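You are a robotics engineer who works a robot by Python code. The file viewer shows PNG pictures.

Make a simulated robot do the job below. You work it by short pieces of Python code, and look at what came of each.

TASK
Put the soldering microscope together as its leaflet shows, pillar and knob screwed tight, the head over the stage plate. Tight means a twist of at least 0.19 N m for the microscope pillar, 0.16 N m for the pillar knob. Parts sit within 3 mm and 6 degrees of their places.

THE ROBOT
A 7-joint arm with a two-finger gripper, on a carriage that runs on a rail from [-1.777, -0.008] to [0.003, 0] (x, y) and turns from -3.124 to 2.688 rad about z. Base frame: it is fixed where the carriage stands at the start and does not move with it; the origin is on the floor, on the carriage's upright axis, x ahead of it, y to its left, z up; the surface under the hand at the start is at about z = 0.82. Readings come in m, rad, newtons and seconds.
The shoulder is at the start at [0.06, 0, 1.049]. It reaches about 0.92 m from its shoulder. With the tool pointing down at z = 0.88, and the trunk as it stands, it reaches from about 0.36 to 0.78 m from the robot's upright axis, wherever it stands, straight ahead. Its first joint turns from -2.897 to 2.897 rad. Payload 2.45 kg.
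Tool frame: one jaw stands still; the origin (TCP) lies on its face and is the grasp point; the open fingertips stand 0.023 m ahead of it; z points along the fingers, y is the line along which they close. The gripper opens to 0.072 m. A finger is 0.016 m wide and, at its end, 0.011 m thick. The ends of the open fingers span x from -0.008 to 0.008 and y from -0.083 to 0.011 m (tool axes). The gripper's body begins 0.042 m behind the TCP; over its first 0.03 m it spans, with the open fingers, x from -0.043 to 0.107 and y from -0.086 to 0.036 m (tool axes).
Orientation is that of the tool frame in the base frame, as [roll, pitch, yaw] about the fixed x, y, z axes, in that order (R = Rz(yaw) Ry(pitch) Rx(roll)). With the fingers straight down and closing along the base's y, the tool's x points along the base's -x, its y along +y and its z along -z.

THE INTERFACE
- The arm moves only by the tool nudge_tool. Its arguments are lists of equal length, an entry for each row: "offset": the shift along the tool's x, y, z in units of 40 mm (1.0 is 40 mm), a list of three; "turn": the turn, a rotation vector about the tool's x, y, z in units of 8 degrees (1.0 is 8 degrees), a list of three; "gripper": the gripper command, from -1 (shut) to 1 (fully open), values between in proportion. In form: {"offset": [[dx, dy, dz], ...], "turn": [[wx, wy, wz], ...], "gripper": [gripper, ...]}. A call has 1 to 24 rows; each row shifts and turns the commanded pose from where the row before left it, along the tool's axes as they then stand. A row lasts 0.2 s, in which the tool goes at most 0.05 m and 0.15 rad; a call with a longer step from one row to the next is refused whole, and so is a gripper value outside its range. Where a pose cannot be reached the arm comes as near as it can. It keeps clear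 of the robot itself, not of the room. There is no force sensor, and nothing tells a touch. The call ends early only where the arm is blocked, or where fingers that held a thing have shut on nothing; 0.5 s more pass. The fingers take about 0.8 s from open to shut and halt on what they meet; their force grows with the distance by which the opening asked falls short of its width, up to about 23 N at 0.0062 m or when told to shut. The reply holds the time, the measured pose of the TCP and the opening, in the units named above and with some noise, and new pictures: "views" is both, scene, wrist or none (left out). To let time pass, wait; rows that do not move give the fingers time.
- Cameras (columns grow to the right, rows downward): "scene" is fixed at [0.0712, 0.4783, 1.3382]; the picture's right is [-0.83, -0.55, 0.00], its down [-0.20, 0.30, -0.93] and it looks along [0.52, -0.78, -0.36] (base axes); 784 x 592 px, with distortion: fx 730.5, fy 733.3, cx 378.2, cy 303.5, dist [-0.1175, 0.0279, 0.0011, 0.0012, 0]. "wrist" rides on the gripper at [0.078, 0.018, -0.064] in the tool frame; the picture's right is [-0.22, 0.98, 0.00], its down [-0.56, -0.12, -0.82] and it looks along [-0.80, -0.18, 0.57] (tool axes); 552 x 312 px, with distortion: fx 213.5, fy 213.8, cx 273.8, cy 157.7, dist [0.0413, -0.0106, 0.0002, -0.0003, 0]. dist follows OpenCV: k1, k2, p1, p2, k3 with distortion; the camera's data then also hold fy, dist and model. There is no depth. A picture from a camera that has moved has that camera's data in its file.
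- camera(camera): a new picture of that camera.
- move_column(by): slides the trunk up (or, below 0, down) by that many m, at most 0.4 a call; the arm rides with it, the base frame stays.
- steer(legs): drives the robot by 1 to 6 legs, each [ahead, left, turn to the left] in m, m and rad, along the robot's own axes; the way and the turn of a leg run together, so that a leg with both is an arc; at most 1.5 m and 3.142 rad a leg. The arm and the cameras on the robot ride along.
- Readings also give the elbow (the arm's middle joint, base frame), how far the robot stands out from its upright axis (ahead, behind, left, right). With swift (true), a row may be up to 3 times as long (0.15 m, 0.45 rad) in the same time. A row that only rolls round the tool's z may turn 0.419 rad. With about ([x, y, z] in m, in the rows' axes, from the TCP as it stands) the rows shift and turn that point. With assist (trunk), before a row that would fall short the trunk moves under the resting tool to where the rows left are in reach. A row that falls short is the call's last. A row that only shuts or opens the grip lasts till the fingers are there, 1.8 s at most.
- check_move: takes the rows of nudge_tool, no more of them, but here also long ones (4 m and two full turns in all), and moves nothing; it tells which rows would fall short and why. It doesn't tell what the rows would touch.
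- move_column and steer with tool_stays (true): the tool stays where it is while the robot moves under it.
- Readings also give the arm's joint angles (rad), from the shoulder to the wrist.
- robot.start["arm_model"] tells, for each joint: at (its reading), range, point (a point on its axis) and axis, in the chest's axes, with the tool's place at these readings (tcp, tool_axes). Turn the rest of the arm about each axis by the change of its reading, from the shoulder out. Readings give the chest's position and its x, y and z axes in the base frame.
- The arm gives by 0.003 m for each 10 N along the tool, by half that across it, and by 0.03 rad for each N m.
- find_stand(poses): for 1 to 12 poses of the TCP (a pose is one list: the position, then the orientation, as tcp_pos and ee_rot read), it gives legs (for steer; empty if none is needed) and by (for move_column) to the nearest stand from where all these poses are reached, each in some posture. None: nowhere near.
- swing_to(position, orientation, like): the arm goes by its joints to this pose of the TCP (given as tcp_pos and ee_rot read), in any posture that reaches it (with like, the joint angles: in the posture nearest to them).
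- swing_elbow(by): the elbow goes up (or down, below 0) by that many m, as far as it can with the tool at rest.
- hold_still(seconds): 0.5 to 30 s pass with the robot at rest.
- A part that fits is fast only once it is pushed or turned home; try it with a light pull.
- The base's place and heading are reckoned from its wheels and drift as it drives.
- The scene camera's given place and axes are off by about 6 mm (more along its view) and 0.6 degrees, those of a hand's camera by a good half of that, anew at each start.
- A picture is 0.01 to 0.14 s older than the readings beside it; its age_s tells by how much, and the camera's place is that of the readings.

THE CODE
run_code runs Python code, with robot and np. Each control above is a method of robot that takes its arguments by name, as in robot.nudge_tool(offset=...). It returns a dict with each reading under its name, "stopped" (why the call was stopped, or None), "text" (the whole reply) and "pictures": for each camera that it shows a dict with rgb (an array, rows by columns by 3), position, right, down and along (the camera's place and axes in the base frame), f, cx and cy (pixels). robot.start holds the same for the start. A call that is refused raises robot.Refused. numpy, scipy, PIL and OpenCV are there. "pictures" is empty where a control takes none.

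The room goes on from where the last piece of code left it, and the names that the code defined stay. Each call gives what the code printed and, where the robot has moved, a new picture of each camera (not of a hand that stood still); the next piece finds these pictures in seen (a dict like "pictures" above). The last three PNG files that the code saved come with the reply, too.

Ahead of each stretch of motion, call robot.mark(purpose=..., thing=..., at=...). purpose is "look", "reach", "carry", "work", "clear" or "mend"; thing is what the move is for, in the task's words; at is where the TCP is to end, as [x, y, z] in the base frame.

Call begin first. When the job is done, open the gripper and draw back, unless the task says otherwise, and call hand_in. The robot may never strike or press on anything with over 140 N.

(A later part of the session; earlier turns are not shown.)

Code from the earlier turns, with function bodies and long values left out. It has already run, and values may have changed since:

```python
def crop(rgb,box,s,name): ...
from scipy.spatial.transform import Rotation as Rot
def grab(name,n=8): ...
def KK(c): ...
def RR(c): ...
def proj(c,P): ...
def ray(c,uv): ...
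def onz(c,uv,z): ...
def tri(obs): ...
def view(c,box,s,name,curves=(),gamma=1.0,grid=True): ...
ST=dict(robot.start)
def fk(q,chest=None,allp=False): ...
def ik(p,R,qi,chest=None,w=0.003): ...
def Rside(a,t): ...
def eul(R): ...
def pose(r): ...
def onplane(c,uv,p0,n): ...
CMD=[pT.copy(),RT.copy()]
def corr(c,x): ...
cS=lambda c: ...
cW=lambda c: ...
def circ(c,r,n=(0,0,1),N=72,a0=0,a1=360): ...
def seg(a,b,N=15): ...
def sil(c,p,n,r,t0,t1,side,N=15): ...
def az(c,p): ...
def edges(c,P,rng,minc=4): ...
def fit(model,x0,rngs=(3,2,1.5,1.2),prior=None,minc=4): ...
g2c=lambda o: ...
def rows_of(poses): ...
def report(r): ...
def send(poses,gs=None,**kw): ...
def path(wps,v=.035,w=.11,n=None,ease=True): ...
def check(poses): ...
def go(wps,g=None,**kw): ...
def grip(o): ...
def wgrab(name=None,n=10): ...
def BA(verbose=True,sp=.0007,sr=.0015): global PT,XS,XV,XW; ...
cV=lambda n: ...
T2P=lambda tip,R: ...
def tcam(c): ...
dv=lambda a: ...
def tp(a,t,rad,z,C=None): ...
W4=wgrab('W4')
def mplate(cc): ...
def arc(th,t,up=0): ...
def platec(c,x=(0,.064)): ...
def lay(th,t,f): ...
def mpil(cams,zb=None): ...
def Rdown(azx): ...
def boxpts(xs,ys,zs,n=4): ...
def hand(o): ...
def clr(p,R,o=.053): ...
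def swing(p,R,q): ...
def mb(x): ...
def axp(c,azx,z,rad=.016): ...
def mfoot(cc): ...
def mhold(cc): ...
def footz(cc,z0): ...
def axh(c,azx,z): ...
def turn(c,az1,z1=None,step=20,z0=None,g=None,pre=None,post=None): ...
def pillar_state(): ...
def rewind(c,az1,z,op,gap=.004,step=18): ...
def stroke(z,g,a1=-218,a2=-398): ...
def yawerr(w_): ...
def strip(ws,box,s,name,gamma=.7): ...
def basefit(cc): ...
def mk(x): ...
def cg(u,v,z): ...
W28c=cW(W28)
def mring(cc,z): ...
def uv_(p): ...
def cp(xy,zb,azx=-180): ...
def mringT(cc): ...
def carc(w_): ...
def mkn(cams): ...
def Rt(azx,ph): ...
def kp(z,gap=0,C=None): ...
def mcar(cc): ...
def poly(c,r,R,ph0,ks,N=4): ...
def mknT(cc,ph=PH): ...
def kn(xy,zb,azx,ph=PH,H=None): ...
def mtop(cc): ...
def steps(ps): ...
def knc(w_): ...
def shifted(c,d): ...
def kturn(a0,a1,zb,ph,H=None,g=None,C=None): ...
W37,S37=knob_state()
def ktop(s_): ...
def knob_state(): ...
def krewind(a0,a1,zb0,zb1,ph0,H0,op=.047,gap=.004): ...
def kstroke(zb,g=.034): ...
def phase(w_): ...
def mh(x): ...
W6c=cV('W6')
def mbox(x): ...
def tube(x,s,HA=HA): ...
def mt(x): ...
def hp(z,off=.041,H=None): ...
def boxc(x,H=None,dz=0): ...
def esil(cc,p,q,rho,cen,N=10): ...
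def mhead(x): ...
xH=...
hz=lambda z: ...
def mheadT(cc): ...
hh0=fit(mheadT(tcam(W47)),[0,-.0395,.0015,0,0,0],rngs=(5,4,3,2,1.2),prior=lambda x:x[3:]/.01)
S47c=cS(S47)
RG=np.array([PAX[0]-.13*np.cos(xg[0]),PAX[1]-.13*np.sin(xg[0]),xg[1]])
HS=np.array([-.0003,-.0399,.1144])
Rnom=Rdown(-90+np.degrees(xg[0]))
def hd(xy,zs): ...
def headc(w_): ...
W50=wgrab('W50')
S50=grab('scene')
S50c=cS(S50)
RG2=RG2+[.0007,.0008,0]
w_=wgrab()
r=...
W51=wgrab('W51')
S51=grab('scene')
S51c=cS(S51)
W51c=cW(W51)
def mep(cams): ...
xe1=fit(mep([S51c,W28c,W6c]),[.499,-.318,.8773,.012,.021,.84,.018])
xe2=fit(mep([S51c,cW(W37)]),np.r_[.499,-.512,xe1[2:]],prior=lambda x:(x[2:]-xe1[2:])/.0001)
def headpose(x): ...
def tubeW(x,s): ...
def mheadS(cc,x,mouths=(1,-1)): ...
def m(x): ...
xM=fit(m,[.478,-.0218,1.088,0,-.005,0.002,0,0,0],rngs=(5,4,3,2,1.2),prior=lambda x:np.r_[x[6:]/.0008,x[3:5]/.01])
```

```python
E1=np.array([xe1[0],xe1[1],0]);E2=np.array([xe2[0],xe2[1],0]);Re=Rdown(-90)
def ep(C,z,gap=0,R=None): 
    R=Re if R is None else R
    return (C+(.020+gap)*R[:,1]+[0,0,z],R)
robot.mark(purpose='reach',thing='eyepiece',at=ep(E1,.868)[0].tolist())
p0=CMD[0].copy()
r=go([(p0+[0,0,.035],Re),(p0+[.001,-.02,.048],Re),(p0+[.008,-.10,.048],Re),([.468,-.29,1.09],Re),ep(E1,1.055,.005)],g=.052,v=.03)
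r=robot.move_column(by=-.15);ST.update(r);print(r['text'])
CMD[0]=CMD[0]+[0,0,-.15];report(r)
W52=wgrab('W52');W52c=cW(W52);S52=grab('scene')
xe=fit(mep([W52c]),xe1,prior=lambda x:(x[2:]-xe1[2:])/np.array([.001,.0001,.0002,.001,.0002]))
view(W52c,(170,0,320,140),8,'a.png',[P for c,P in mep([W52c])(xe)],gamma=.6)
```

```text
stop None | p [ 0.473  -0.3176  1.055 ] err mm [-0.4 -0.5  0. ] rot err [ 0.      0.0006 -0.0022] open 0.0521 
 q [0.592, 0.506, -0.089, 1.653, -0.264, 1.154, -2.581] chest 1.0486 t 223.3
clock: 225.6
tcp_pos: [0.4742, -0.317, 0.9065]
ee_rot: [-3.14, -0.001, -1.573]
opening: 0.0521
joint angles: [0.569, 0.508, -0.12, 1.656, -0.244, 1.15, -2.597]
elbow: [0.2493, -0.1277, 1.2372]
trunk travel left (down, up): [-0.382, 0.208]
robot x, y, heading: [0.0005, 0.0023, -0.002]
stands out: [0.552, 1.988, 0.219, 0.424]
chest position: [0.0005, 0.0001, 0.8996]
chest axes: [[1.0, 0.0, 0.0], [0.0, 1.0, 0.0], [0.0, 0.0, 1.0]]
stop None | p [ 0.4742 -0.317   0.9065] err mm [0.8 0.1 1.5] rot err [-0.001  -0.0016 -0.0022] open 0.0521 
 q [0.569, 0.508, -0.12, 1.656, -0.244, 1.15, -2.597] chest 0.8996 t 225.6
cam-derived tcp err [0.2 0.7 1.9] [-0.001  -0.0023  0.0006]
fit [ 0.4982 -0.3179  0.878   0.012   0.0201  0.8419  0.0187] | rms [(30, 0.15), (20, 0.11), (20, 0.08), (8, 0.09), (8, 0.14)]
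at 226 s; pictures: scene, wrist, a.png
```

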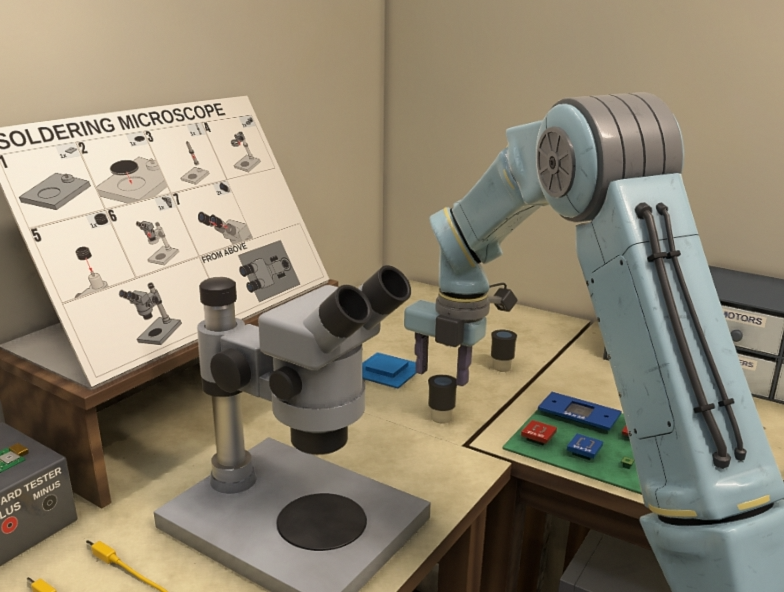

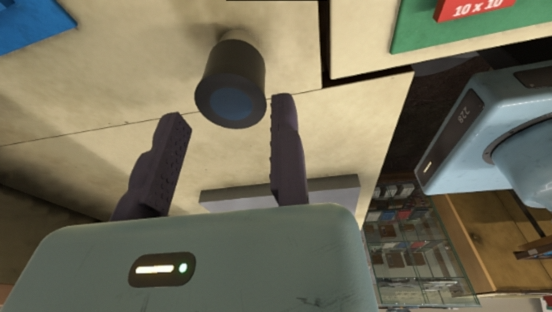

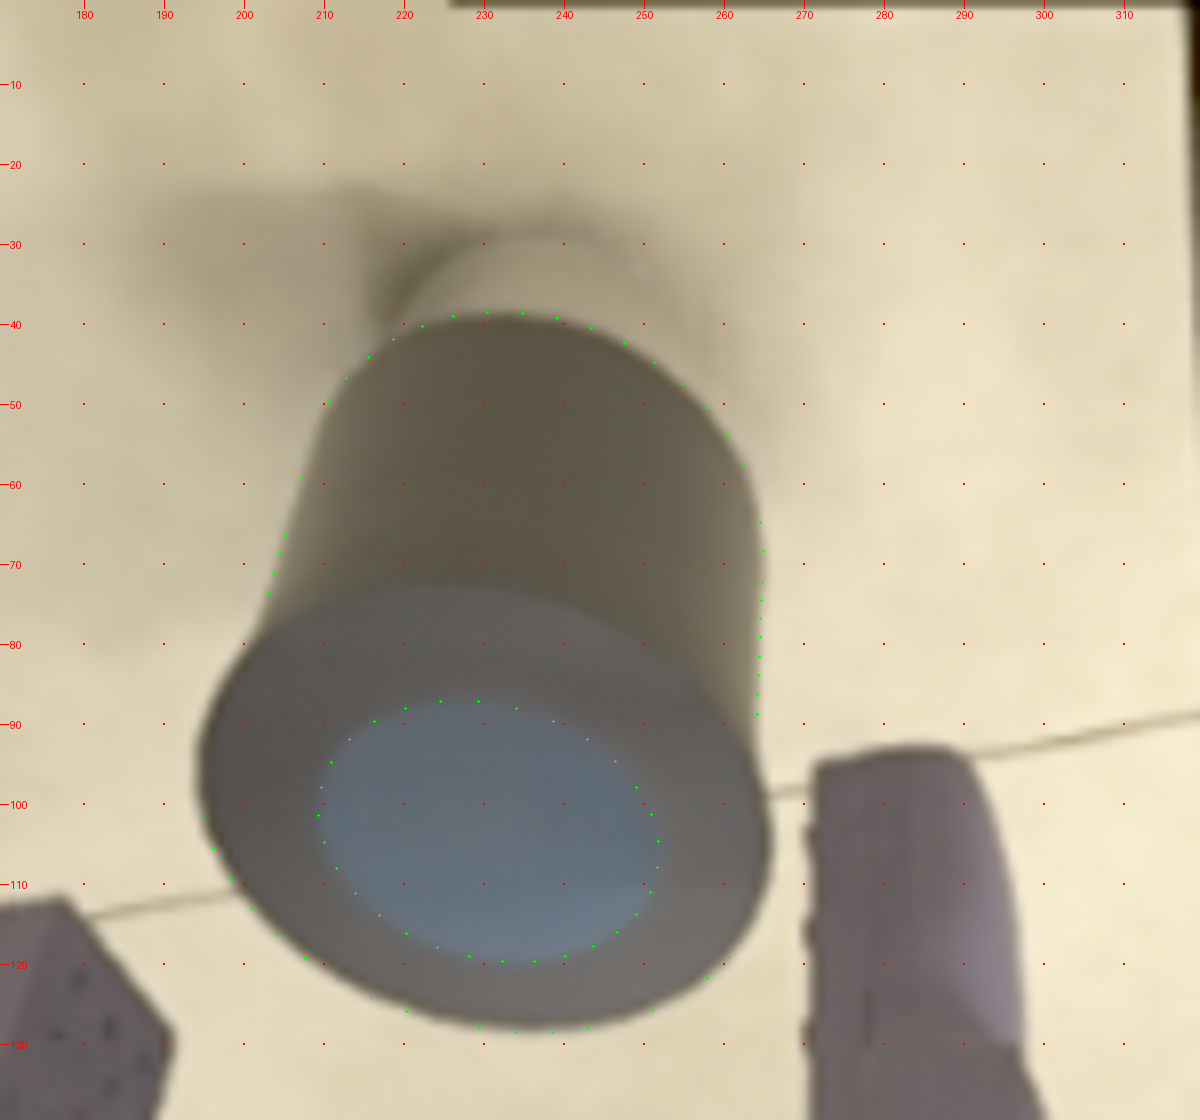

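```python
CMD[0]=CMD[0]+[.0004,.0003,.0013];E1=np.array([.4982,-.3179,0])
def pick_ep(E):
    r=send([ep(E,.897,.005),ep(E,.881,.004),ep(E,.872,.002),ep(E,.870,-.0002),ep(E,.870,-.0002)],[.052,.05,.047,.047,0])
pick_ep(E1)
W53=wgrab();S53=grab('scene')
def mepT(cc):
    def m(x):
        t=np.array(x[:3]);n=np.array([x[3],x[4],1]);n/=np.linalg.norm(n)
        return [(cc,circ(t,.012,n,N=30,a0=0,a1=348)),(cc,circ(t,.0201,n,N=20,a0=-55,a1=55)),(cc,circ(t,.0201,n,N=20,a0=160,a1=250)),(cc,circ(t+.036*n,.0187,n,N=25,a0=-45,a1=60))]
    return m
e0=fit(mepT(tcam(W53)),[0,-.02,-.008,0,0],rngs=(4,3,2,1.2))
view(tcam(W53),(170,30,320,200),7,'a.png',[P for c,P in mepT(tcam(W53))(e0)],gamma=.6)
```

```text
stop None | p [ 0.4782 -0.3178  0.8701] err mm [-0.2  0.1  0.1] rot err [-0.     -0.0006 -0.0032] open 0.0396 
 q [0.574, 0.562, -0.11, 1.684, -0.208, 1.052, -2.564] chest 0.8996 t 227.5
cam-derived tcp err [0.5 0.8 0. ] [ 0.0011 -0.0023 -0.0031]
fit [ 0.0006 -0.0197 -0.0077 -0.0052  0.0013] | rms [(29, 0.31), (20, 0.26), (20, 0.13), (25, 0.08)]
at 228 s; pictures: scene, wrist, a.png
```

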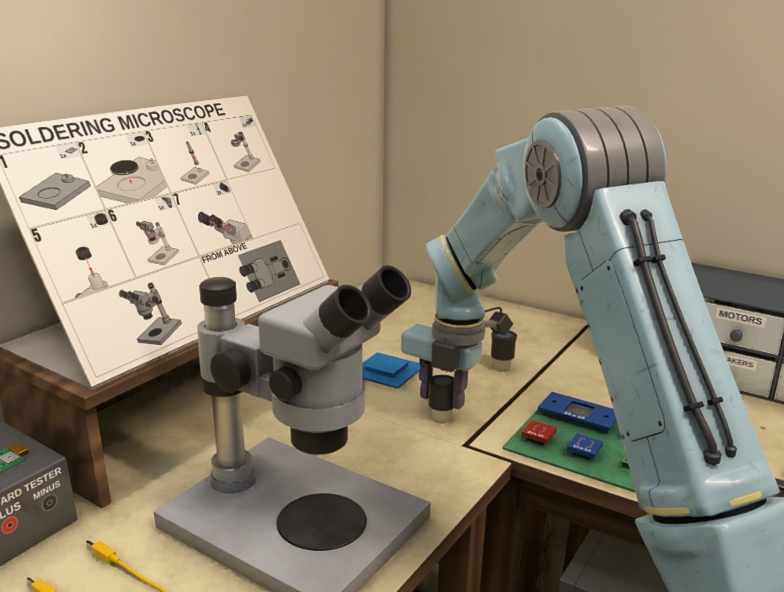

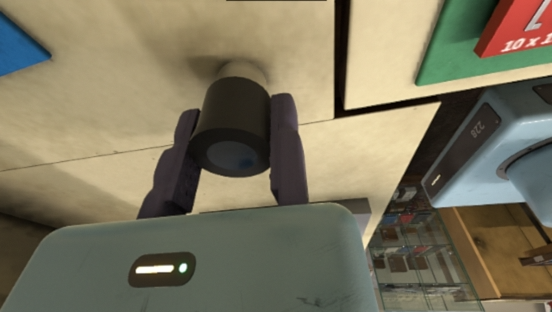

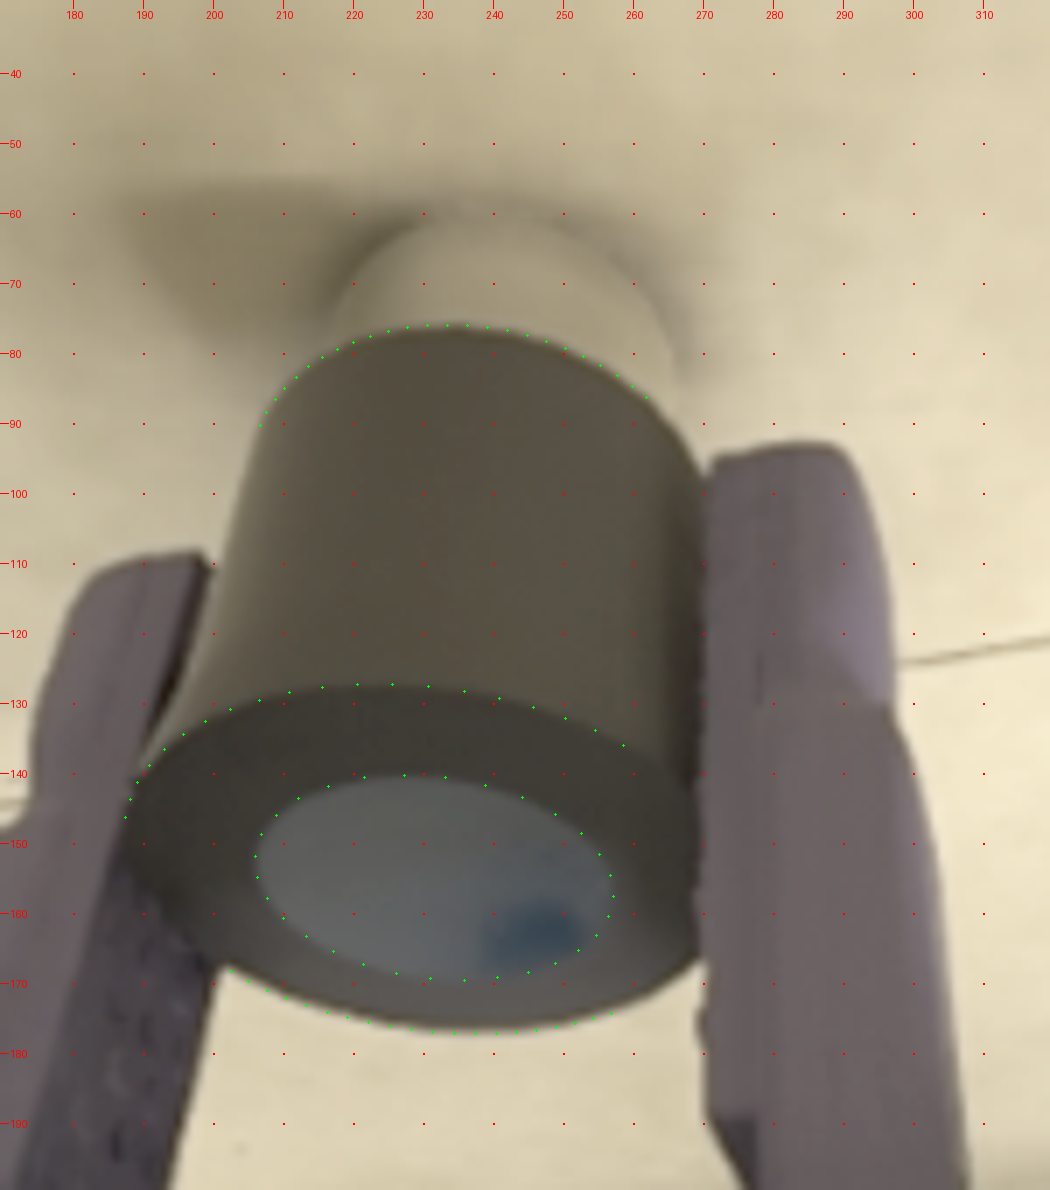

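```python
def eptip(e):
    n=np.array([e[3],e[4],1]);n/=np.linalg.norm(n);return e[:3]+.0575*n,n
Ri=Rside(0,44.6);ET=eptip(e0)[0]
def ins(c,d,R=None):
    R=Ri if R is None else R
    return (c-d*R[:,2]-R@ET,R)
cL,nL=tubeW(xM,1)
robot.mark(purpose='carry',thing='eyepiece',at=ins(cL,-.0215)[0].tolist())
r=go([([.472,-.315,.92],Rside(0,87)),([.40,-.25,1.08],Rside(0,64)),(ins(cL+[0,-.11,0],.04)[0],Rside(0,48)),ins(cL+[0,-.008,0],.027),ins(cL,.007)],v=.029)
W54=wgrab('W54');S54=grab('scene');W54c=cW(W54);S54c=cS(S54)
e1=fit(mepT(tcam(W54)),e0,rngs=(4,3,2,1.2));ET,EN=eptip(e1)
def epc(w_,e,d=np.zeros(3)):
    t,n=eptip(e);t=w_['tp']+d+w_['tR']@t;n=w_['tR']@n;return [circ(t,.015,n),circ(t-.0215*n,.0187,n)]
view(W54c,(150,0,320,200),6,'a.png',epc(W54,e1)+[circ(cL,.015,nL),circ(cL,.0185,nL)],gamma=.6)
view(S54c,(310,240,440,350),10,'b.png',epc(W54,e1)+[circ(cL,.015,nL)],gamma=.6)
print('tip-mouth in tool axes',W54['tR'].T@(W54['tp']-cL)+ET)
```

```text
stop None | p [0.3582 0.0088 1.1387] err mm [-0.5  0.2 -0.3] rot err [ 0.001   0.0038 -0.0012] open 0.0396 
 q [0.529, -0.531, 0.295, 2.201, 0.248, 0.827, -2.236] chest 0.8982 t 232.0
cam-derived tcp err [ 1.2  1.2 -1.1] [-0.0013  0.0043 -0.0003]
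fit [ 0.0007 -0.0198 -0.0078 -0.0081  0.0041] | rms [(24, 0.37), (18, 0.31), (20, 0.12), (25, 0.12)]
tip-mouth in tool axes [-0.0007  0.0006 -0.0062]
at 232 s; pictures: scene, wrist, a.png, b.png
```

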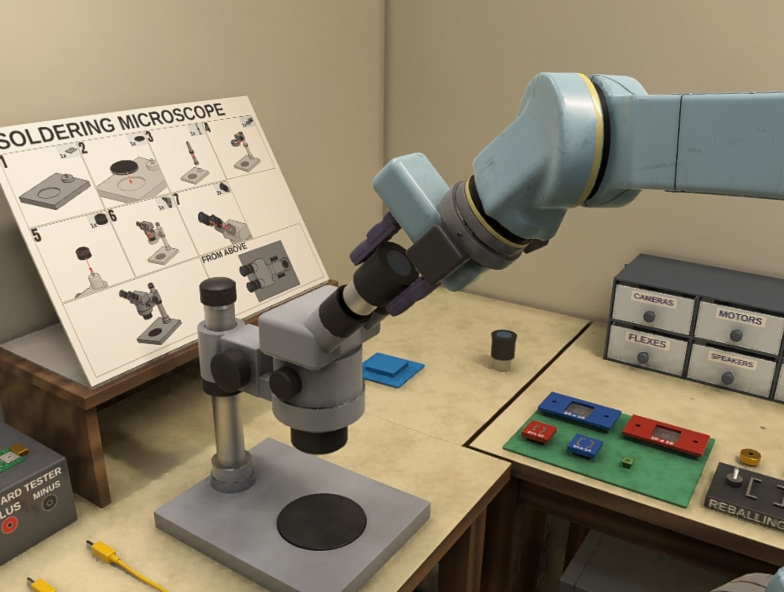

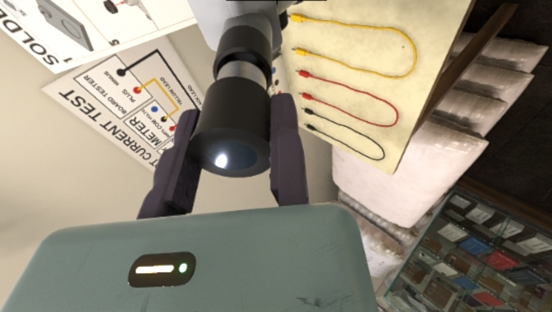

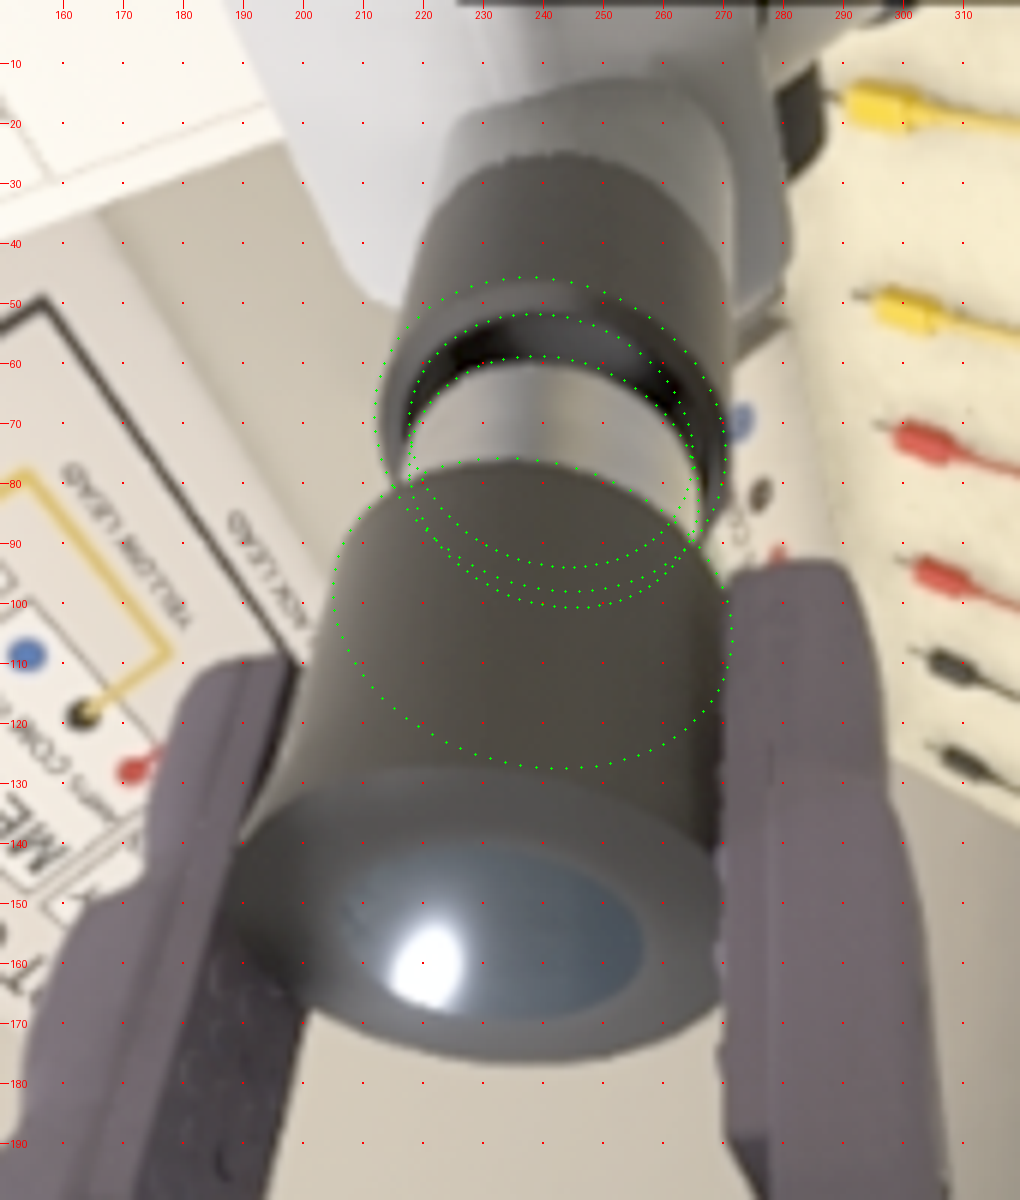

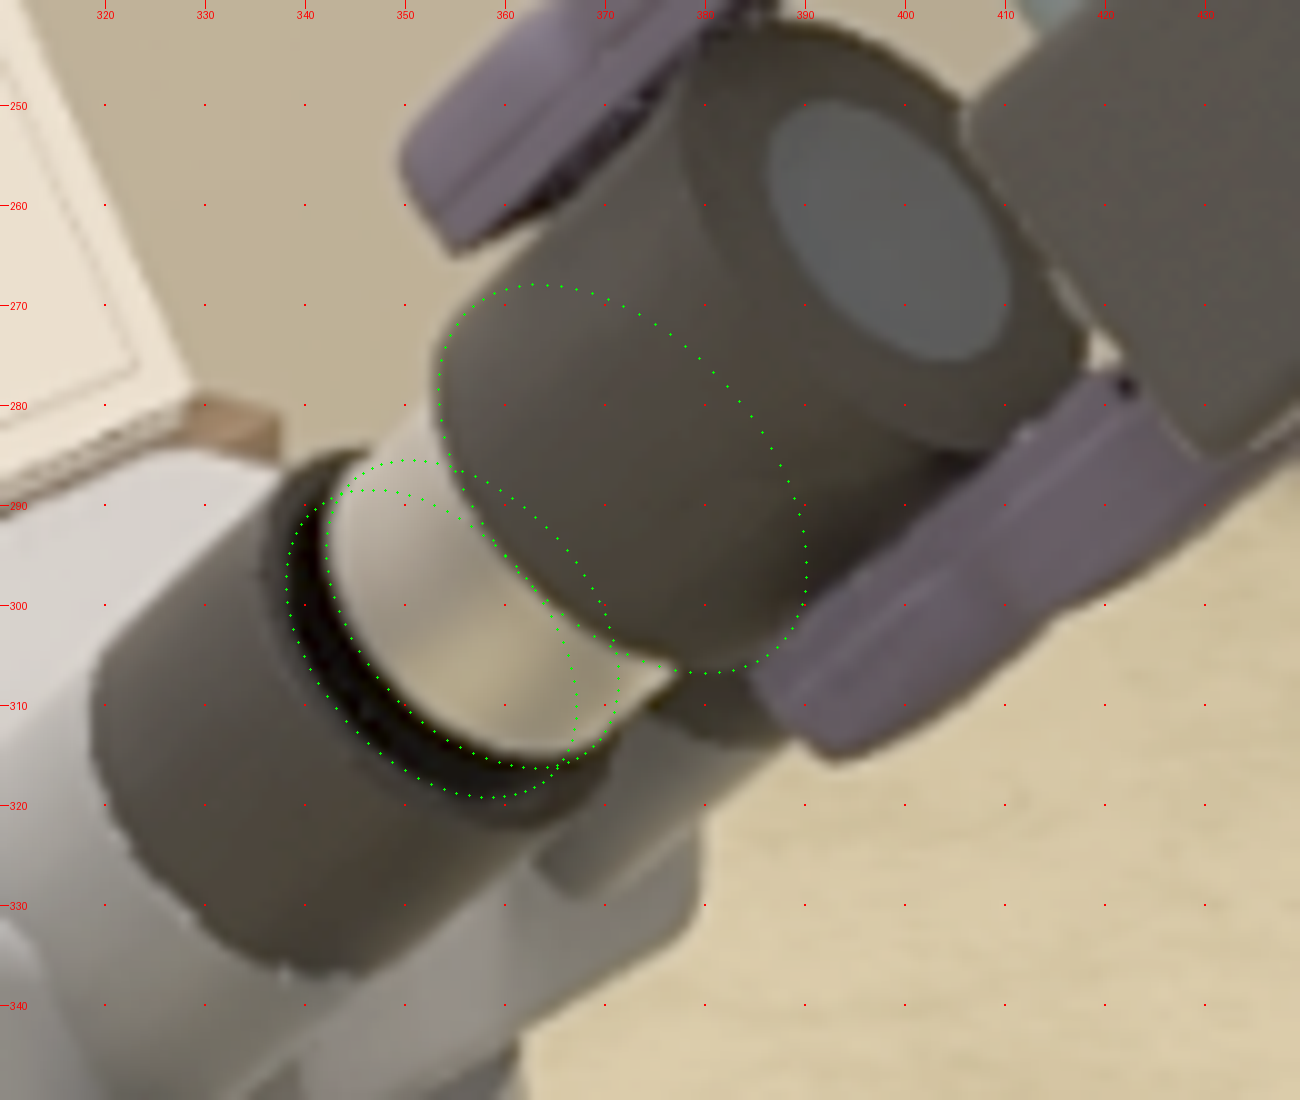

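```python
pI=CMD[0]+Ri@[.0006,-.0004,0]
at=lambda d,lat=(0,0):(pI+Ri@[lat[0],lat[1],d],Ri)
def axerr(r): return (Ri.T@(pose(r)[0]-CMD[0]))[2]
r=send([at(.003),at(.0075),at(.012)]);print(axerr(r))
if axerr(r)>-.002:
    r=send([at(.017),at(.023),at(.027)]);print(axerr(r))
def ep_state(side):
    w_=wgrab();s_=cS(grab('scene'));e=fit(mepT(tcam(w_)),e0,rngs=(4,3,2,1.2))
    def m(x): return [mheadS(s_,x,())[i] for i in (0,1,2,3,4,5,6,7)]
    x=fit(m,xM[:6],rngs=(4,3,2,1.2),prior=lambda x:np.r_[(x[0]-xM[0])/.0003,(x[2]-xM[2])/.0002,(x[3:5]-xM[3:5])/.003])
    c,n=tubeW(x,side);print('tip-mouth',w_['tR'].T@(w_['tp']-c)+eptip(e)[0])
    view(cW(w_),(150,0,320,200),6,'a.png',gamma=.5);view(s_,(250,240,440,460),6,'b.png',[P for c,P in m(x)],gamma=.6);return w_,s_,x
W55,S55,xM1=ep_state(1)
```

```text
stop None | p [0.3677 0.0079 1.1303] err mm [ 0.1 -0.1 -0.5] rot err [-0.002   0.0038 -0.0022] open 0.0396 
 q [0.529, -0.504, 0.309, 2.213, 0.264, 0.784, -2.227] chest 0.8982 t 233.0
0.00048263821508435974
stop None | p [0.3785 0.0085 1.12  ] err mm [ 0.3  0.5 -0.3] rot err [-0.002   0.0058 -0.0012] open 0.0396 
 q [0.531, -0.475, 0.33, 2.227, 0.284, 0.724, -2.21] chest 0.8982 t 234.1
0.00040469595763728203
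cam-derived tcp err [0.5 0.6 0.1] [ 0.      0.0038 -0.0023]
fit [ 0.0006 -0.0197 -0.0078 -0.0051 -0.0013] | rms [(27, 0.42), (19, 0.33), (20, 0.14), (17, 0.35)]
fit [ 0.4784 -0.0241  1.0886  0.0021 -0.0078  0.0009] | rms [(10, 0.55), (10, 0.2), (10, 0.17), (3, 0.45), (10, 0.12), (25, 0.23), (8, 0.31), (8, 0.28)]
tip-mouth [-0.0002 -0.0005  0.0204]
at 234 s; pictures: scene, wrist, a.png, b.png
```

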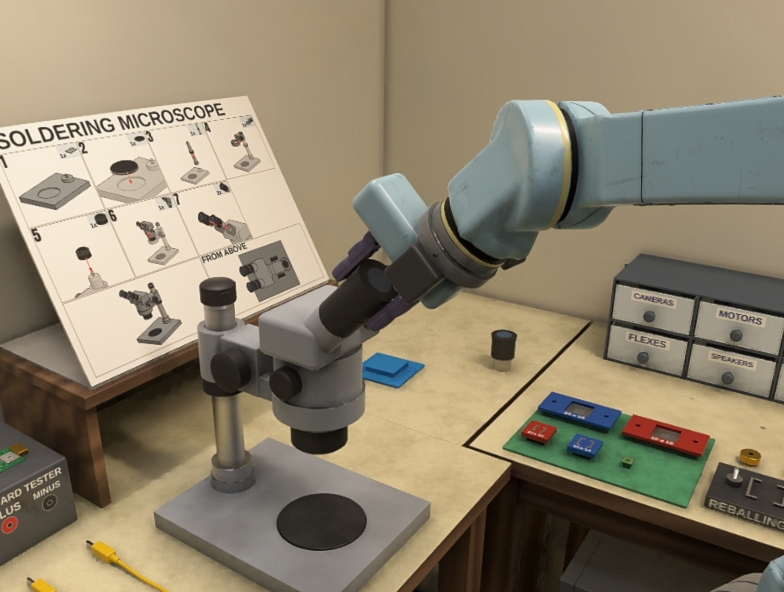

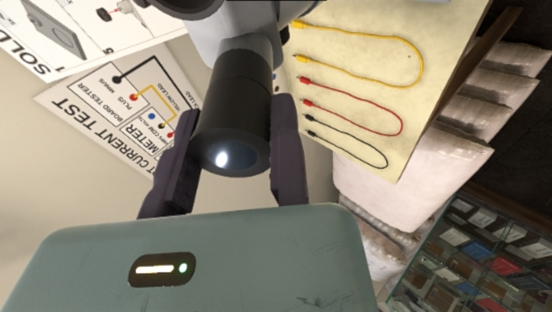

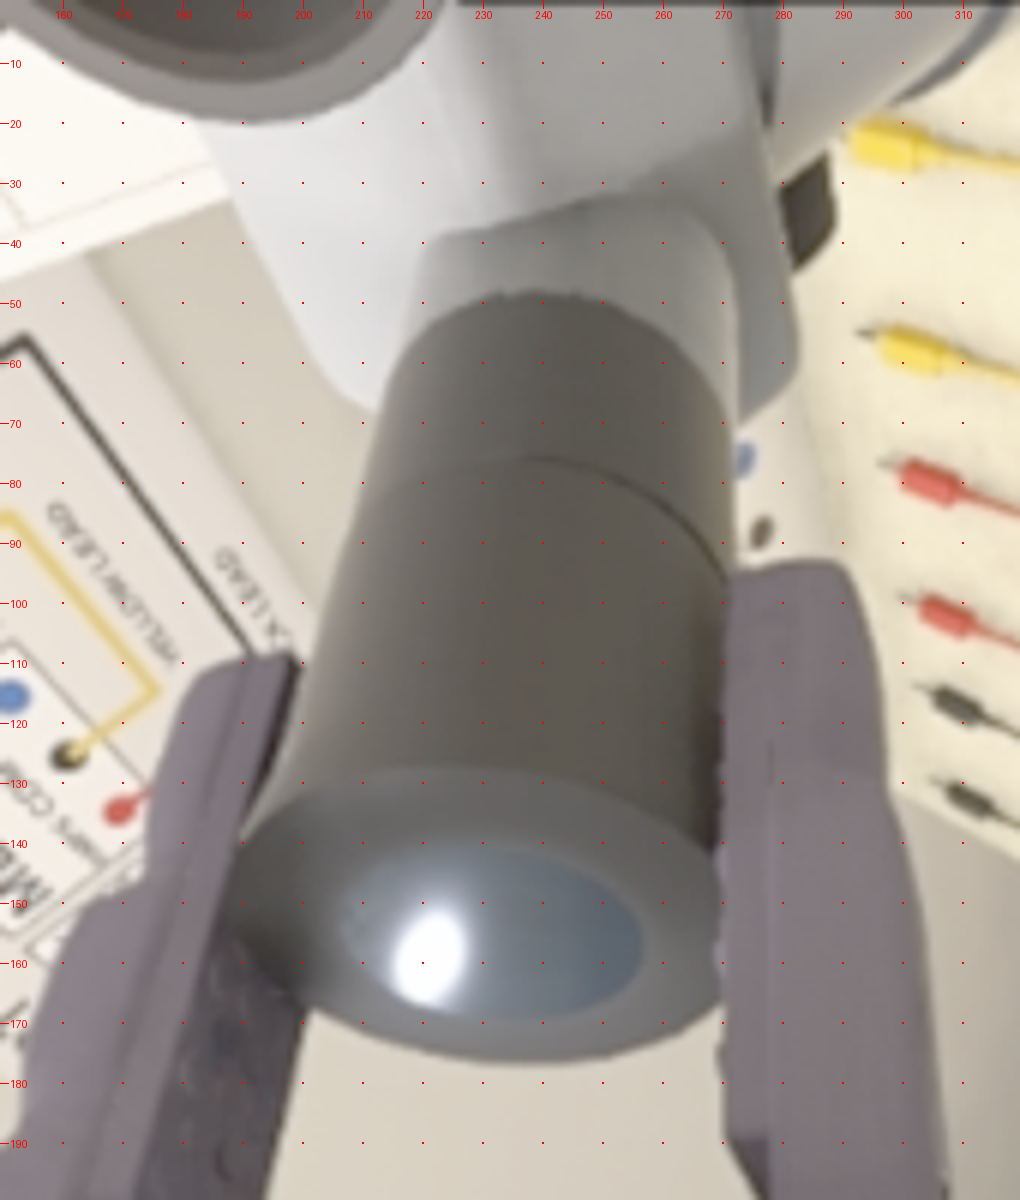

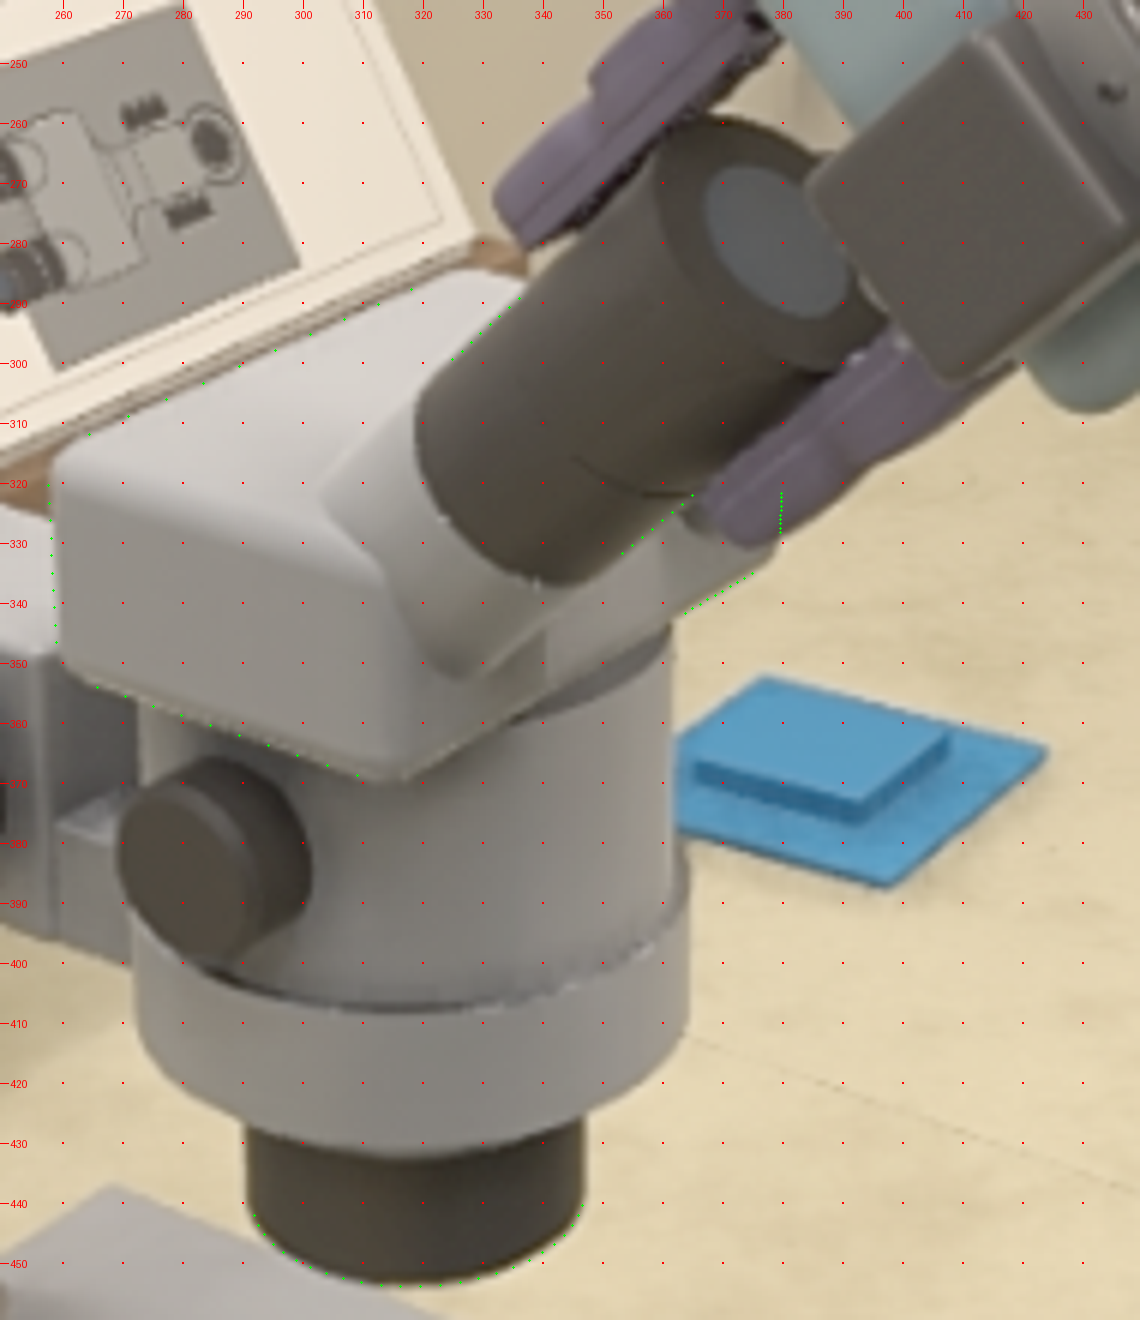

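```python
robot.mark(purpose='work',thing='eyepiece',at=at(.030,(-.003,0))[0].tolist())
r=send([at(.0285,(-.0012,0)),at(.0303,(-.003,0))]);print(axerr(r))
W56,S56,xM1=ep_state(1)
def ringfit(cc):
    def m(x):
        g=np.array([.4787,x[0],x[1]]);a=az(cc,g)
        return [(cc,circ(g-[0,0,.022],x[2],a0=a-85,a1=a+85,N=60)),(cc,sil(cc,g,[0,0,1],x[2],-.02,-.003,1)),(cc,sil(cc,g,[0,0,1],x[2],-.021,-.014,-1))]
    return fit(m,[-.022,1.002,.0465],prior=lambda x:np.array([(x[2]-.0464)/.00005]))
ringfit(S47c);ringfit(S55);ringfit(S56)
```

```text
stop None | p [0.3778 0.0111 1.1202] err mm [-2.8  0.1  2.2] rot err [-0.001  -0.0032 -0.0072] open 0.0396 
 q [0.532, -0.476, 0.342, 2.232, 0.291, 0.709, -2.194] chest 0.8994 t 234.8
-0.0035341528851554347
cam-derived tcp err [-1.6  0.6  1.7] [ 0.0002 -0.0053 -0.0064]
fit [ 0.0006 -0.0198 -0.0077  0.0009 -0.0029] | rms [(28, 0.41), (19, 0.23), (20, 0.14), (13, 0.27)]
fit [ 0.4784 -0.0229  1.0887  0.0006 -0.0073 -0.0142] | rms [(10, 0.39), (10, 0.18), (10, 0.41), (2, 0.45), (10, 0.24), (25, 0.22), (8, 0.32), (8, 0.38)]
tip-mouth [-0.0003 -0.0002  0.0199]
fit [-0.0218  1.001   0.0458] | rms [(60, 0.15), (13, 0.36), (15, 0.7)]
fit [-0.0232  1.0008  0.046 ] | rms [(56, 0.41), (15, 0.25), (15, 0.07)]
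fit [-0.0225  1.0008  0.046 ] | rms [(55, 0.38), (15, 0.21), (15, 0.14)]
at 235 s; pictures: scene, wrist, a.png, b.png
```

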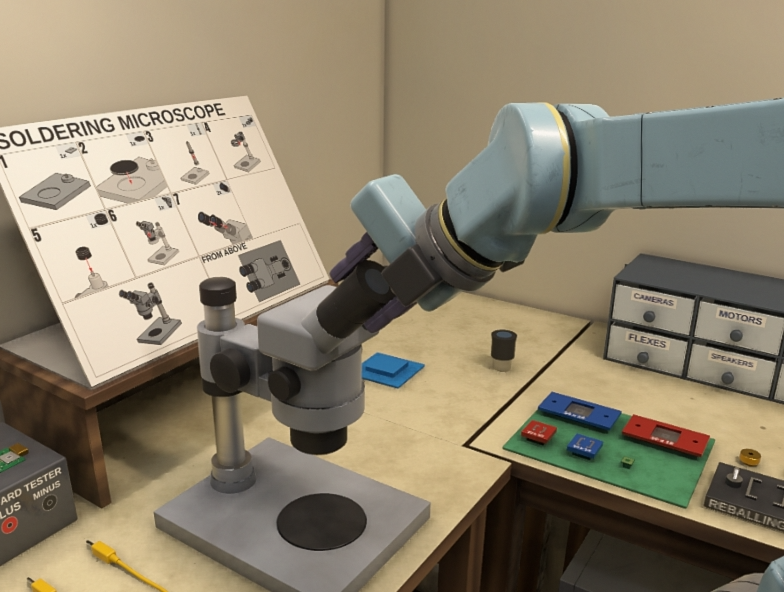

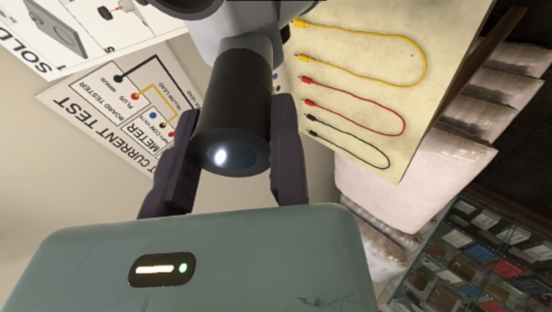

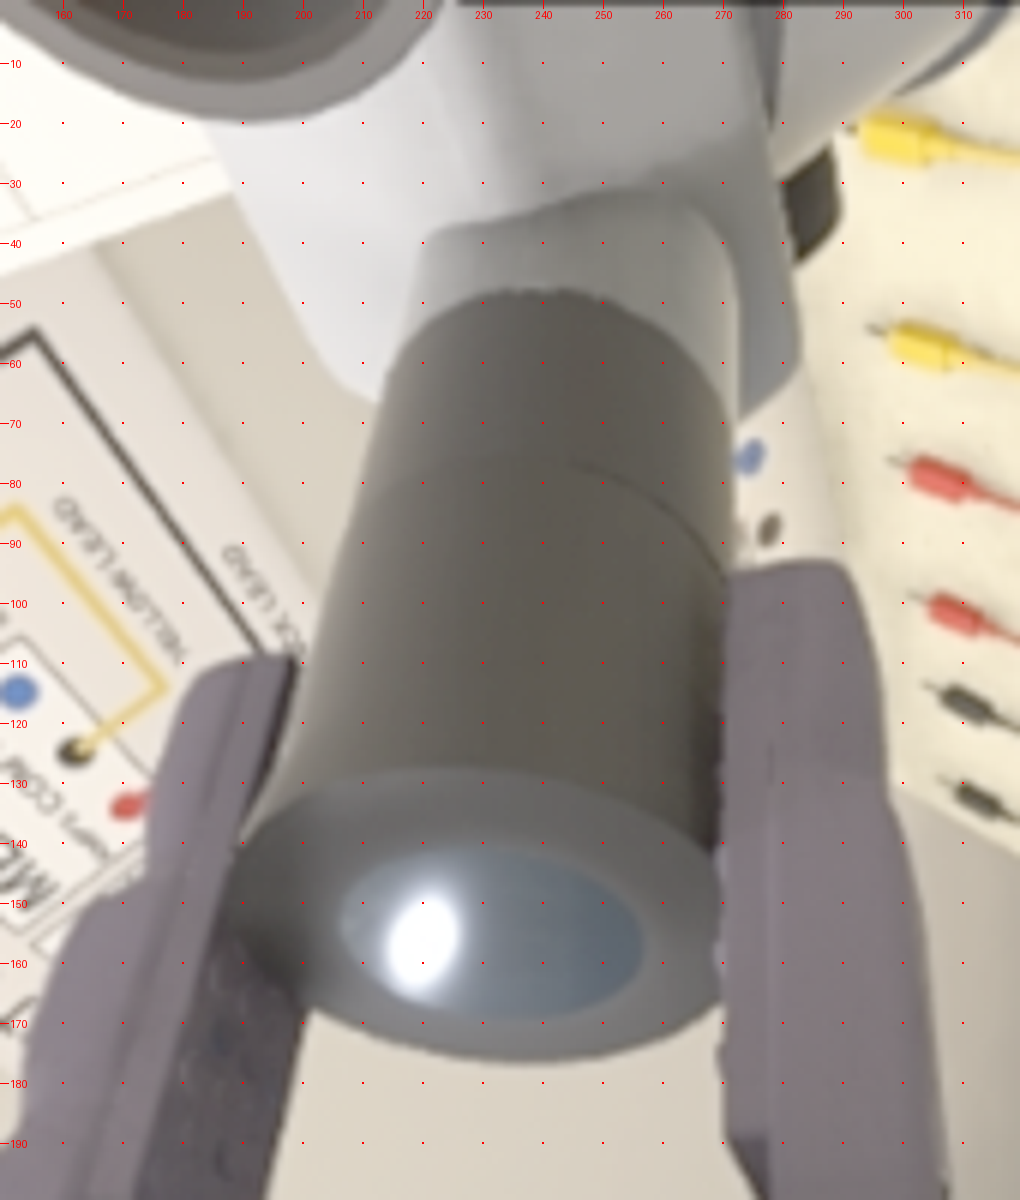

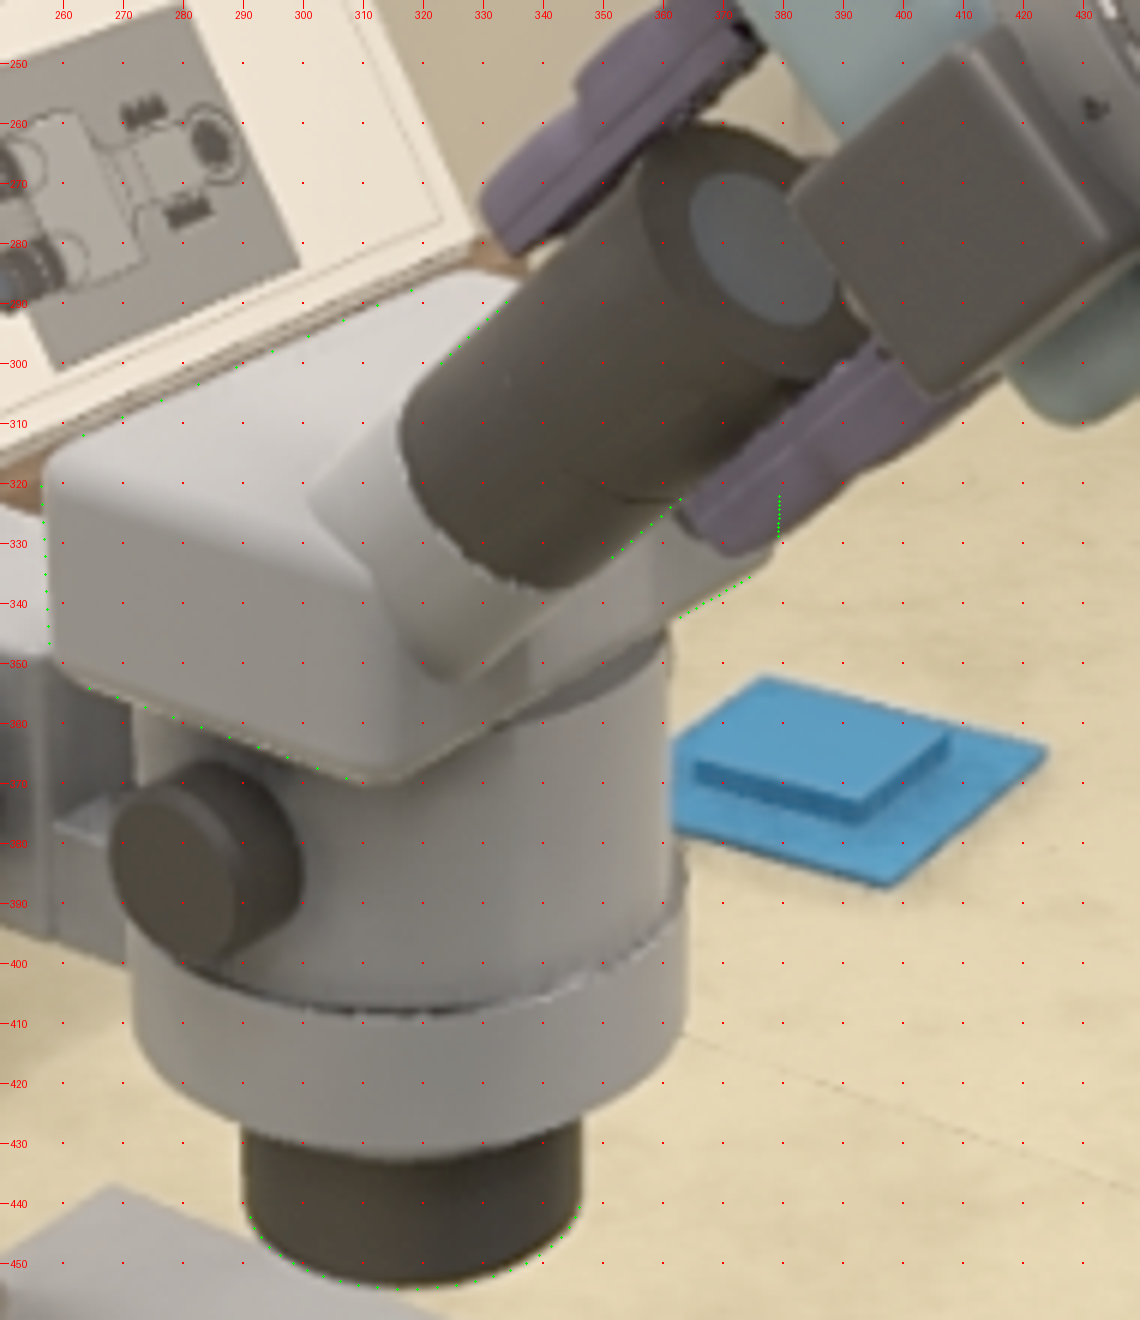

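```python
r=send([at(.0268,(-.003,0)),at(.0248,(-.003,0))]);print(axerr(r))
W57,S57,xM2=ep_state(1)
strip([W55,W56,W57],(200,30,285,110),6,'c.png',.5)
```

```text
stop None | p [0.3775 0.0106 1.1217] err mm [ 0.8 -0.4 -0.2] rot err [-0.001   0.0028 -0.0022] open 0.0396 
 q [0.531, -0.482, 0.337, 2.225, 0.279, 0.73, -2.197] chest 0.8993 t 235.5
0.0006990097215546
cam-derived tcp err [ 0.9  0.9 -0.4] [ 0.0006  0.0012 -0.0039]
fit [ 0.001  -0.0195 -0.0081  0.0087 -0.0051] | rms [(29, 0.51), (19, 0.25), (20, 0.17), (21, 0.65)]
fit [ 0.4782 -0.0229  1.0886  0.001  -0.0073 -0.0138] | rms [(10, 0.44), (10, 0.17), (10, 0.38), (3, 0.36), (10, 0.19), (25, 0.24), (8, 0.37), (8, 0.33)]
tip-mouth [ 0.0005 -0.0005  0.018 ]
at 235 s; pictures: scene, wrist, a.png, b.png, c.png
```

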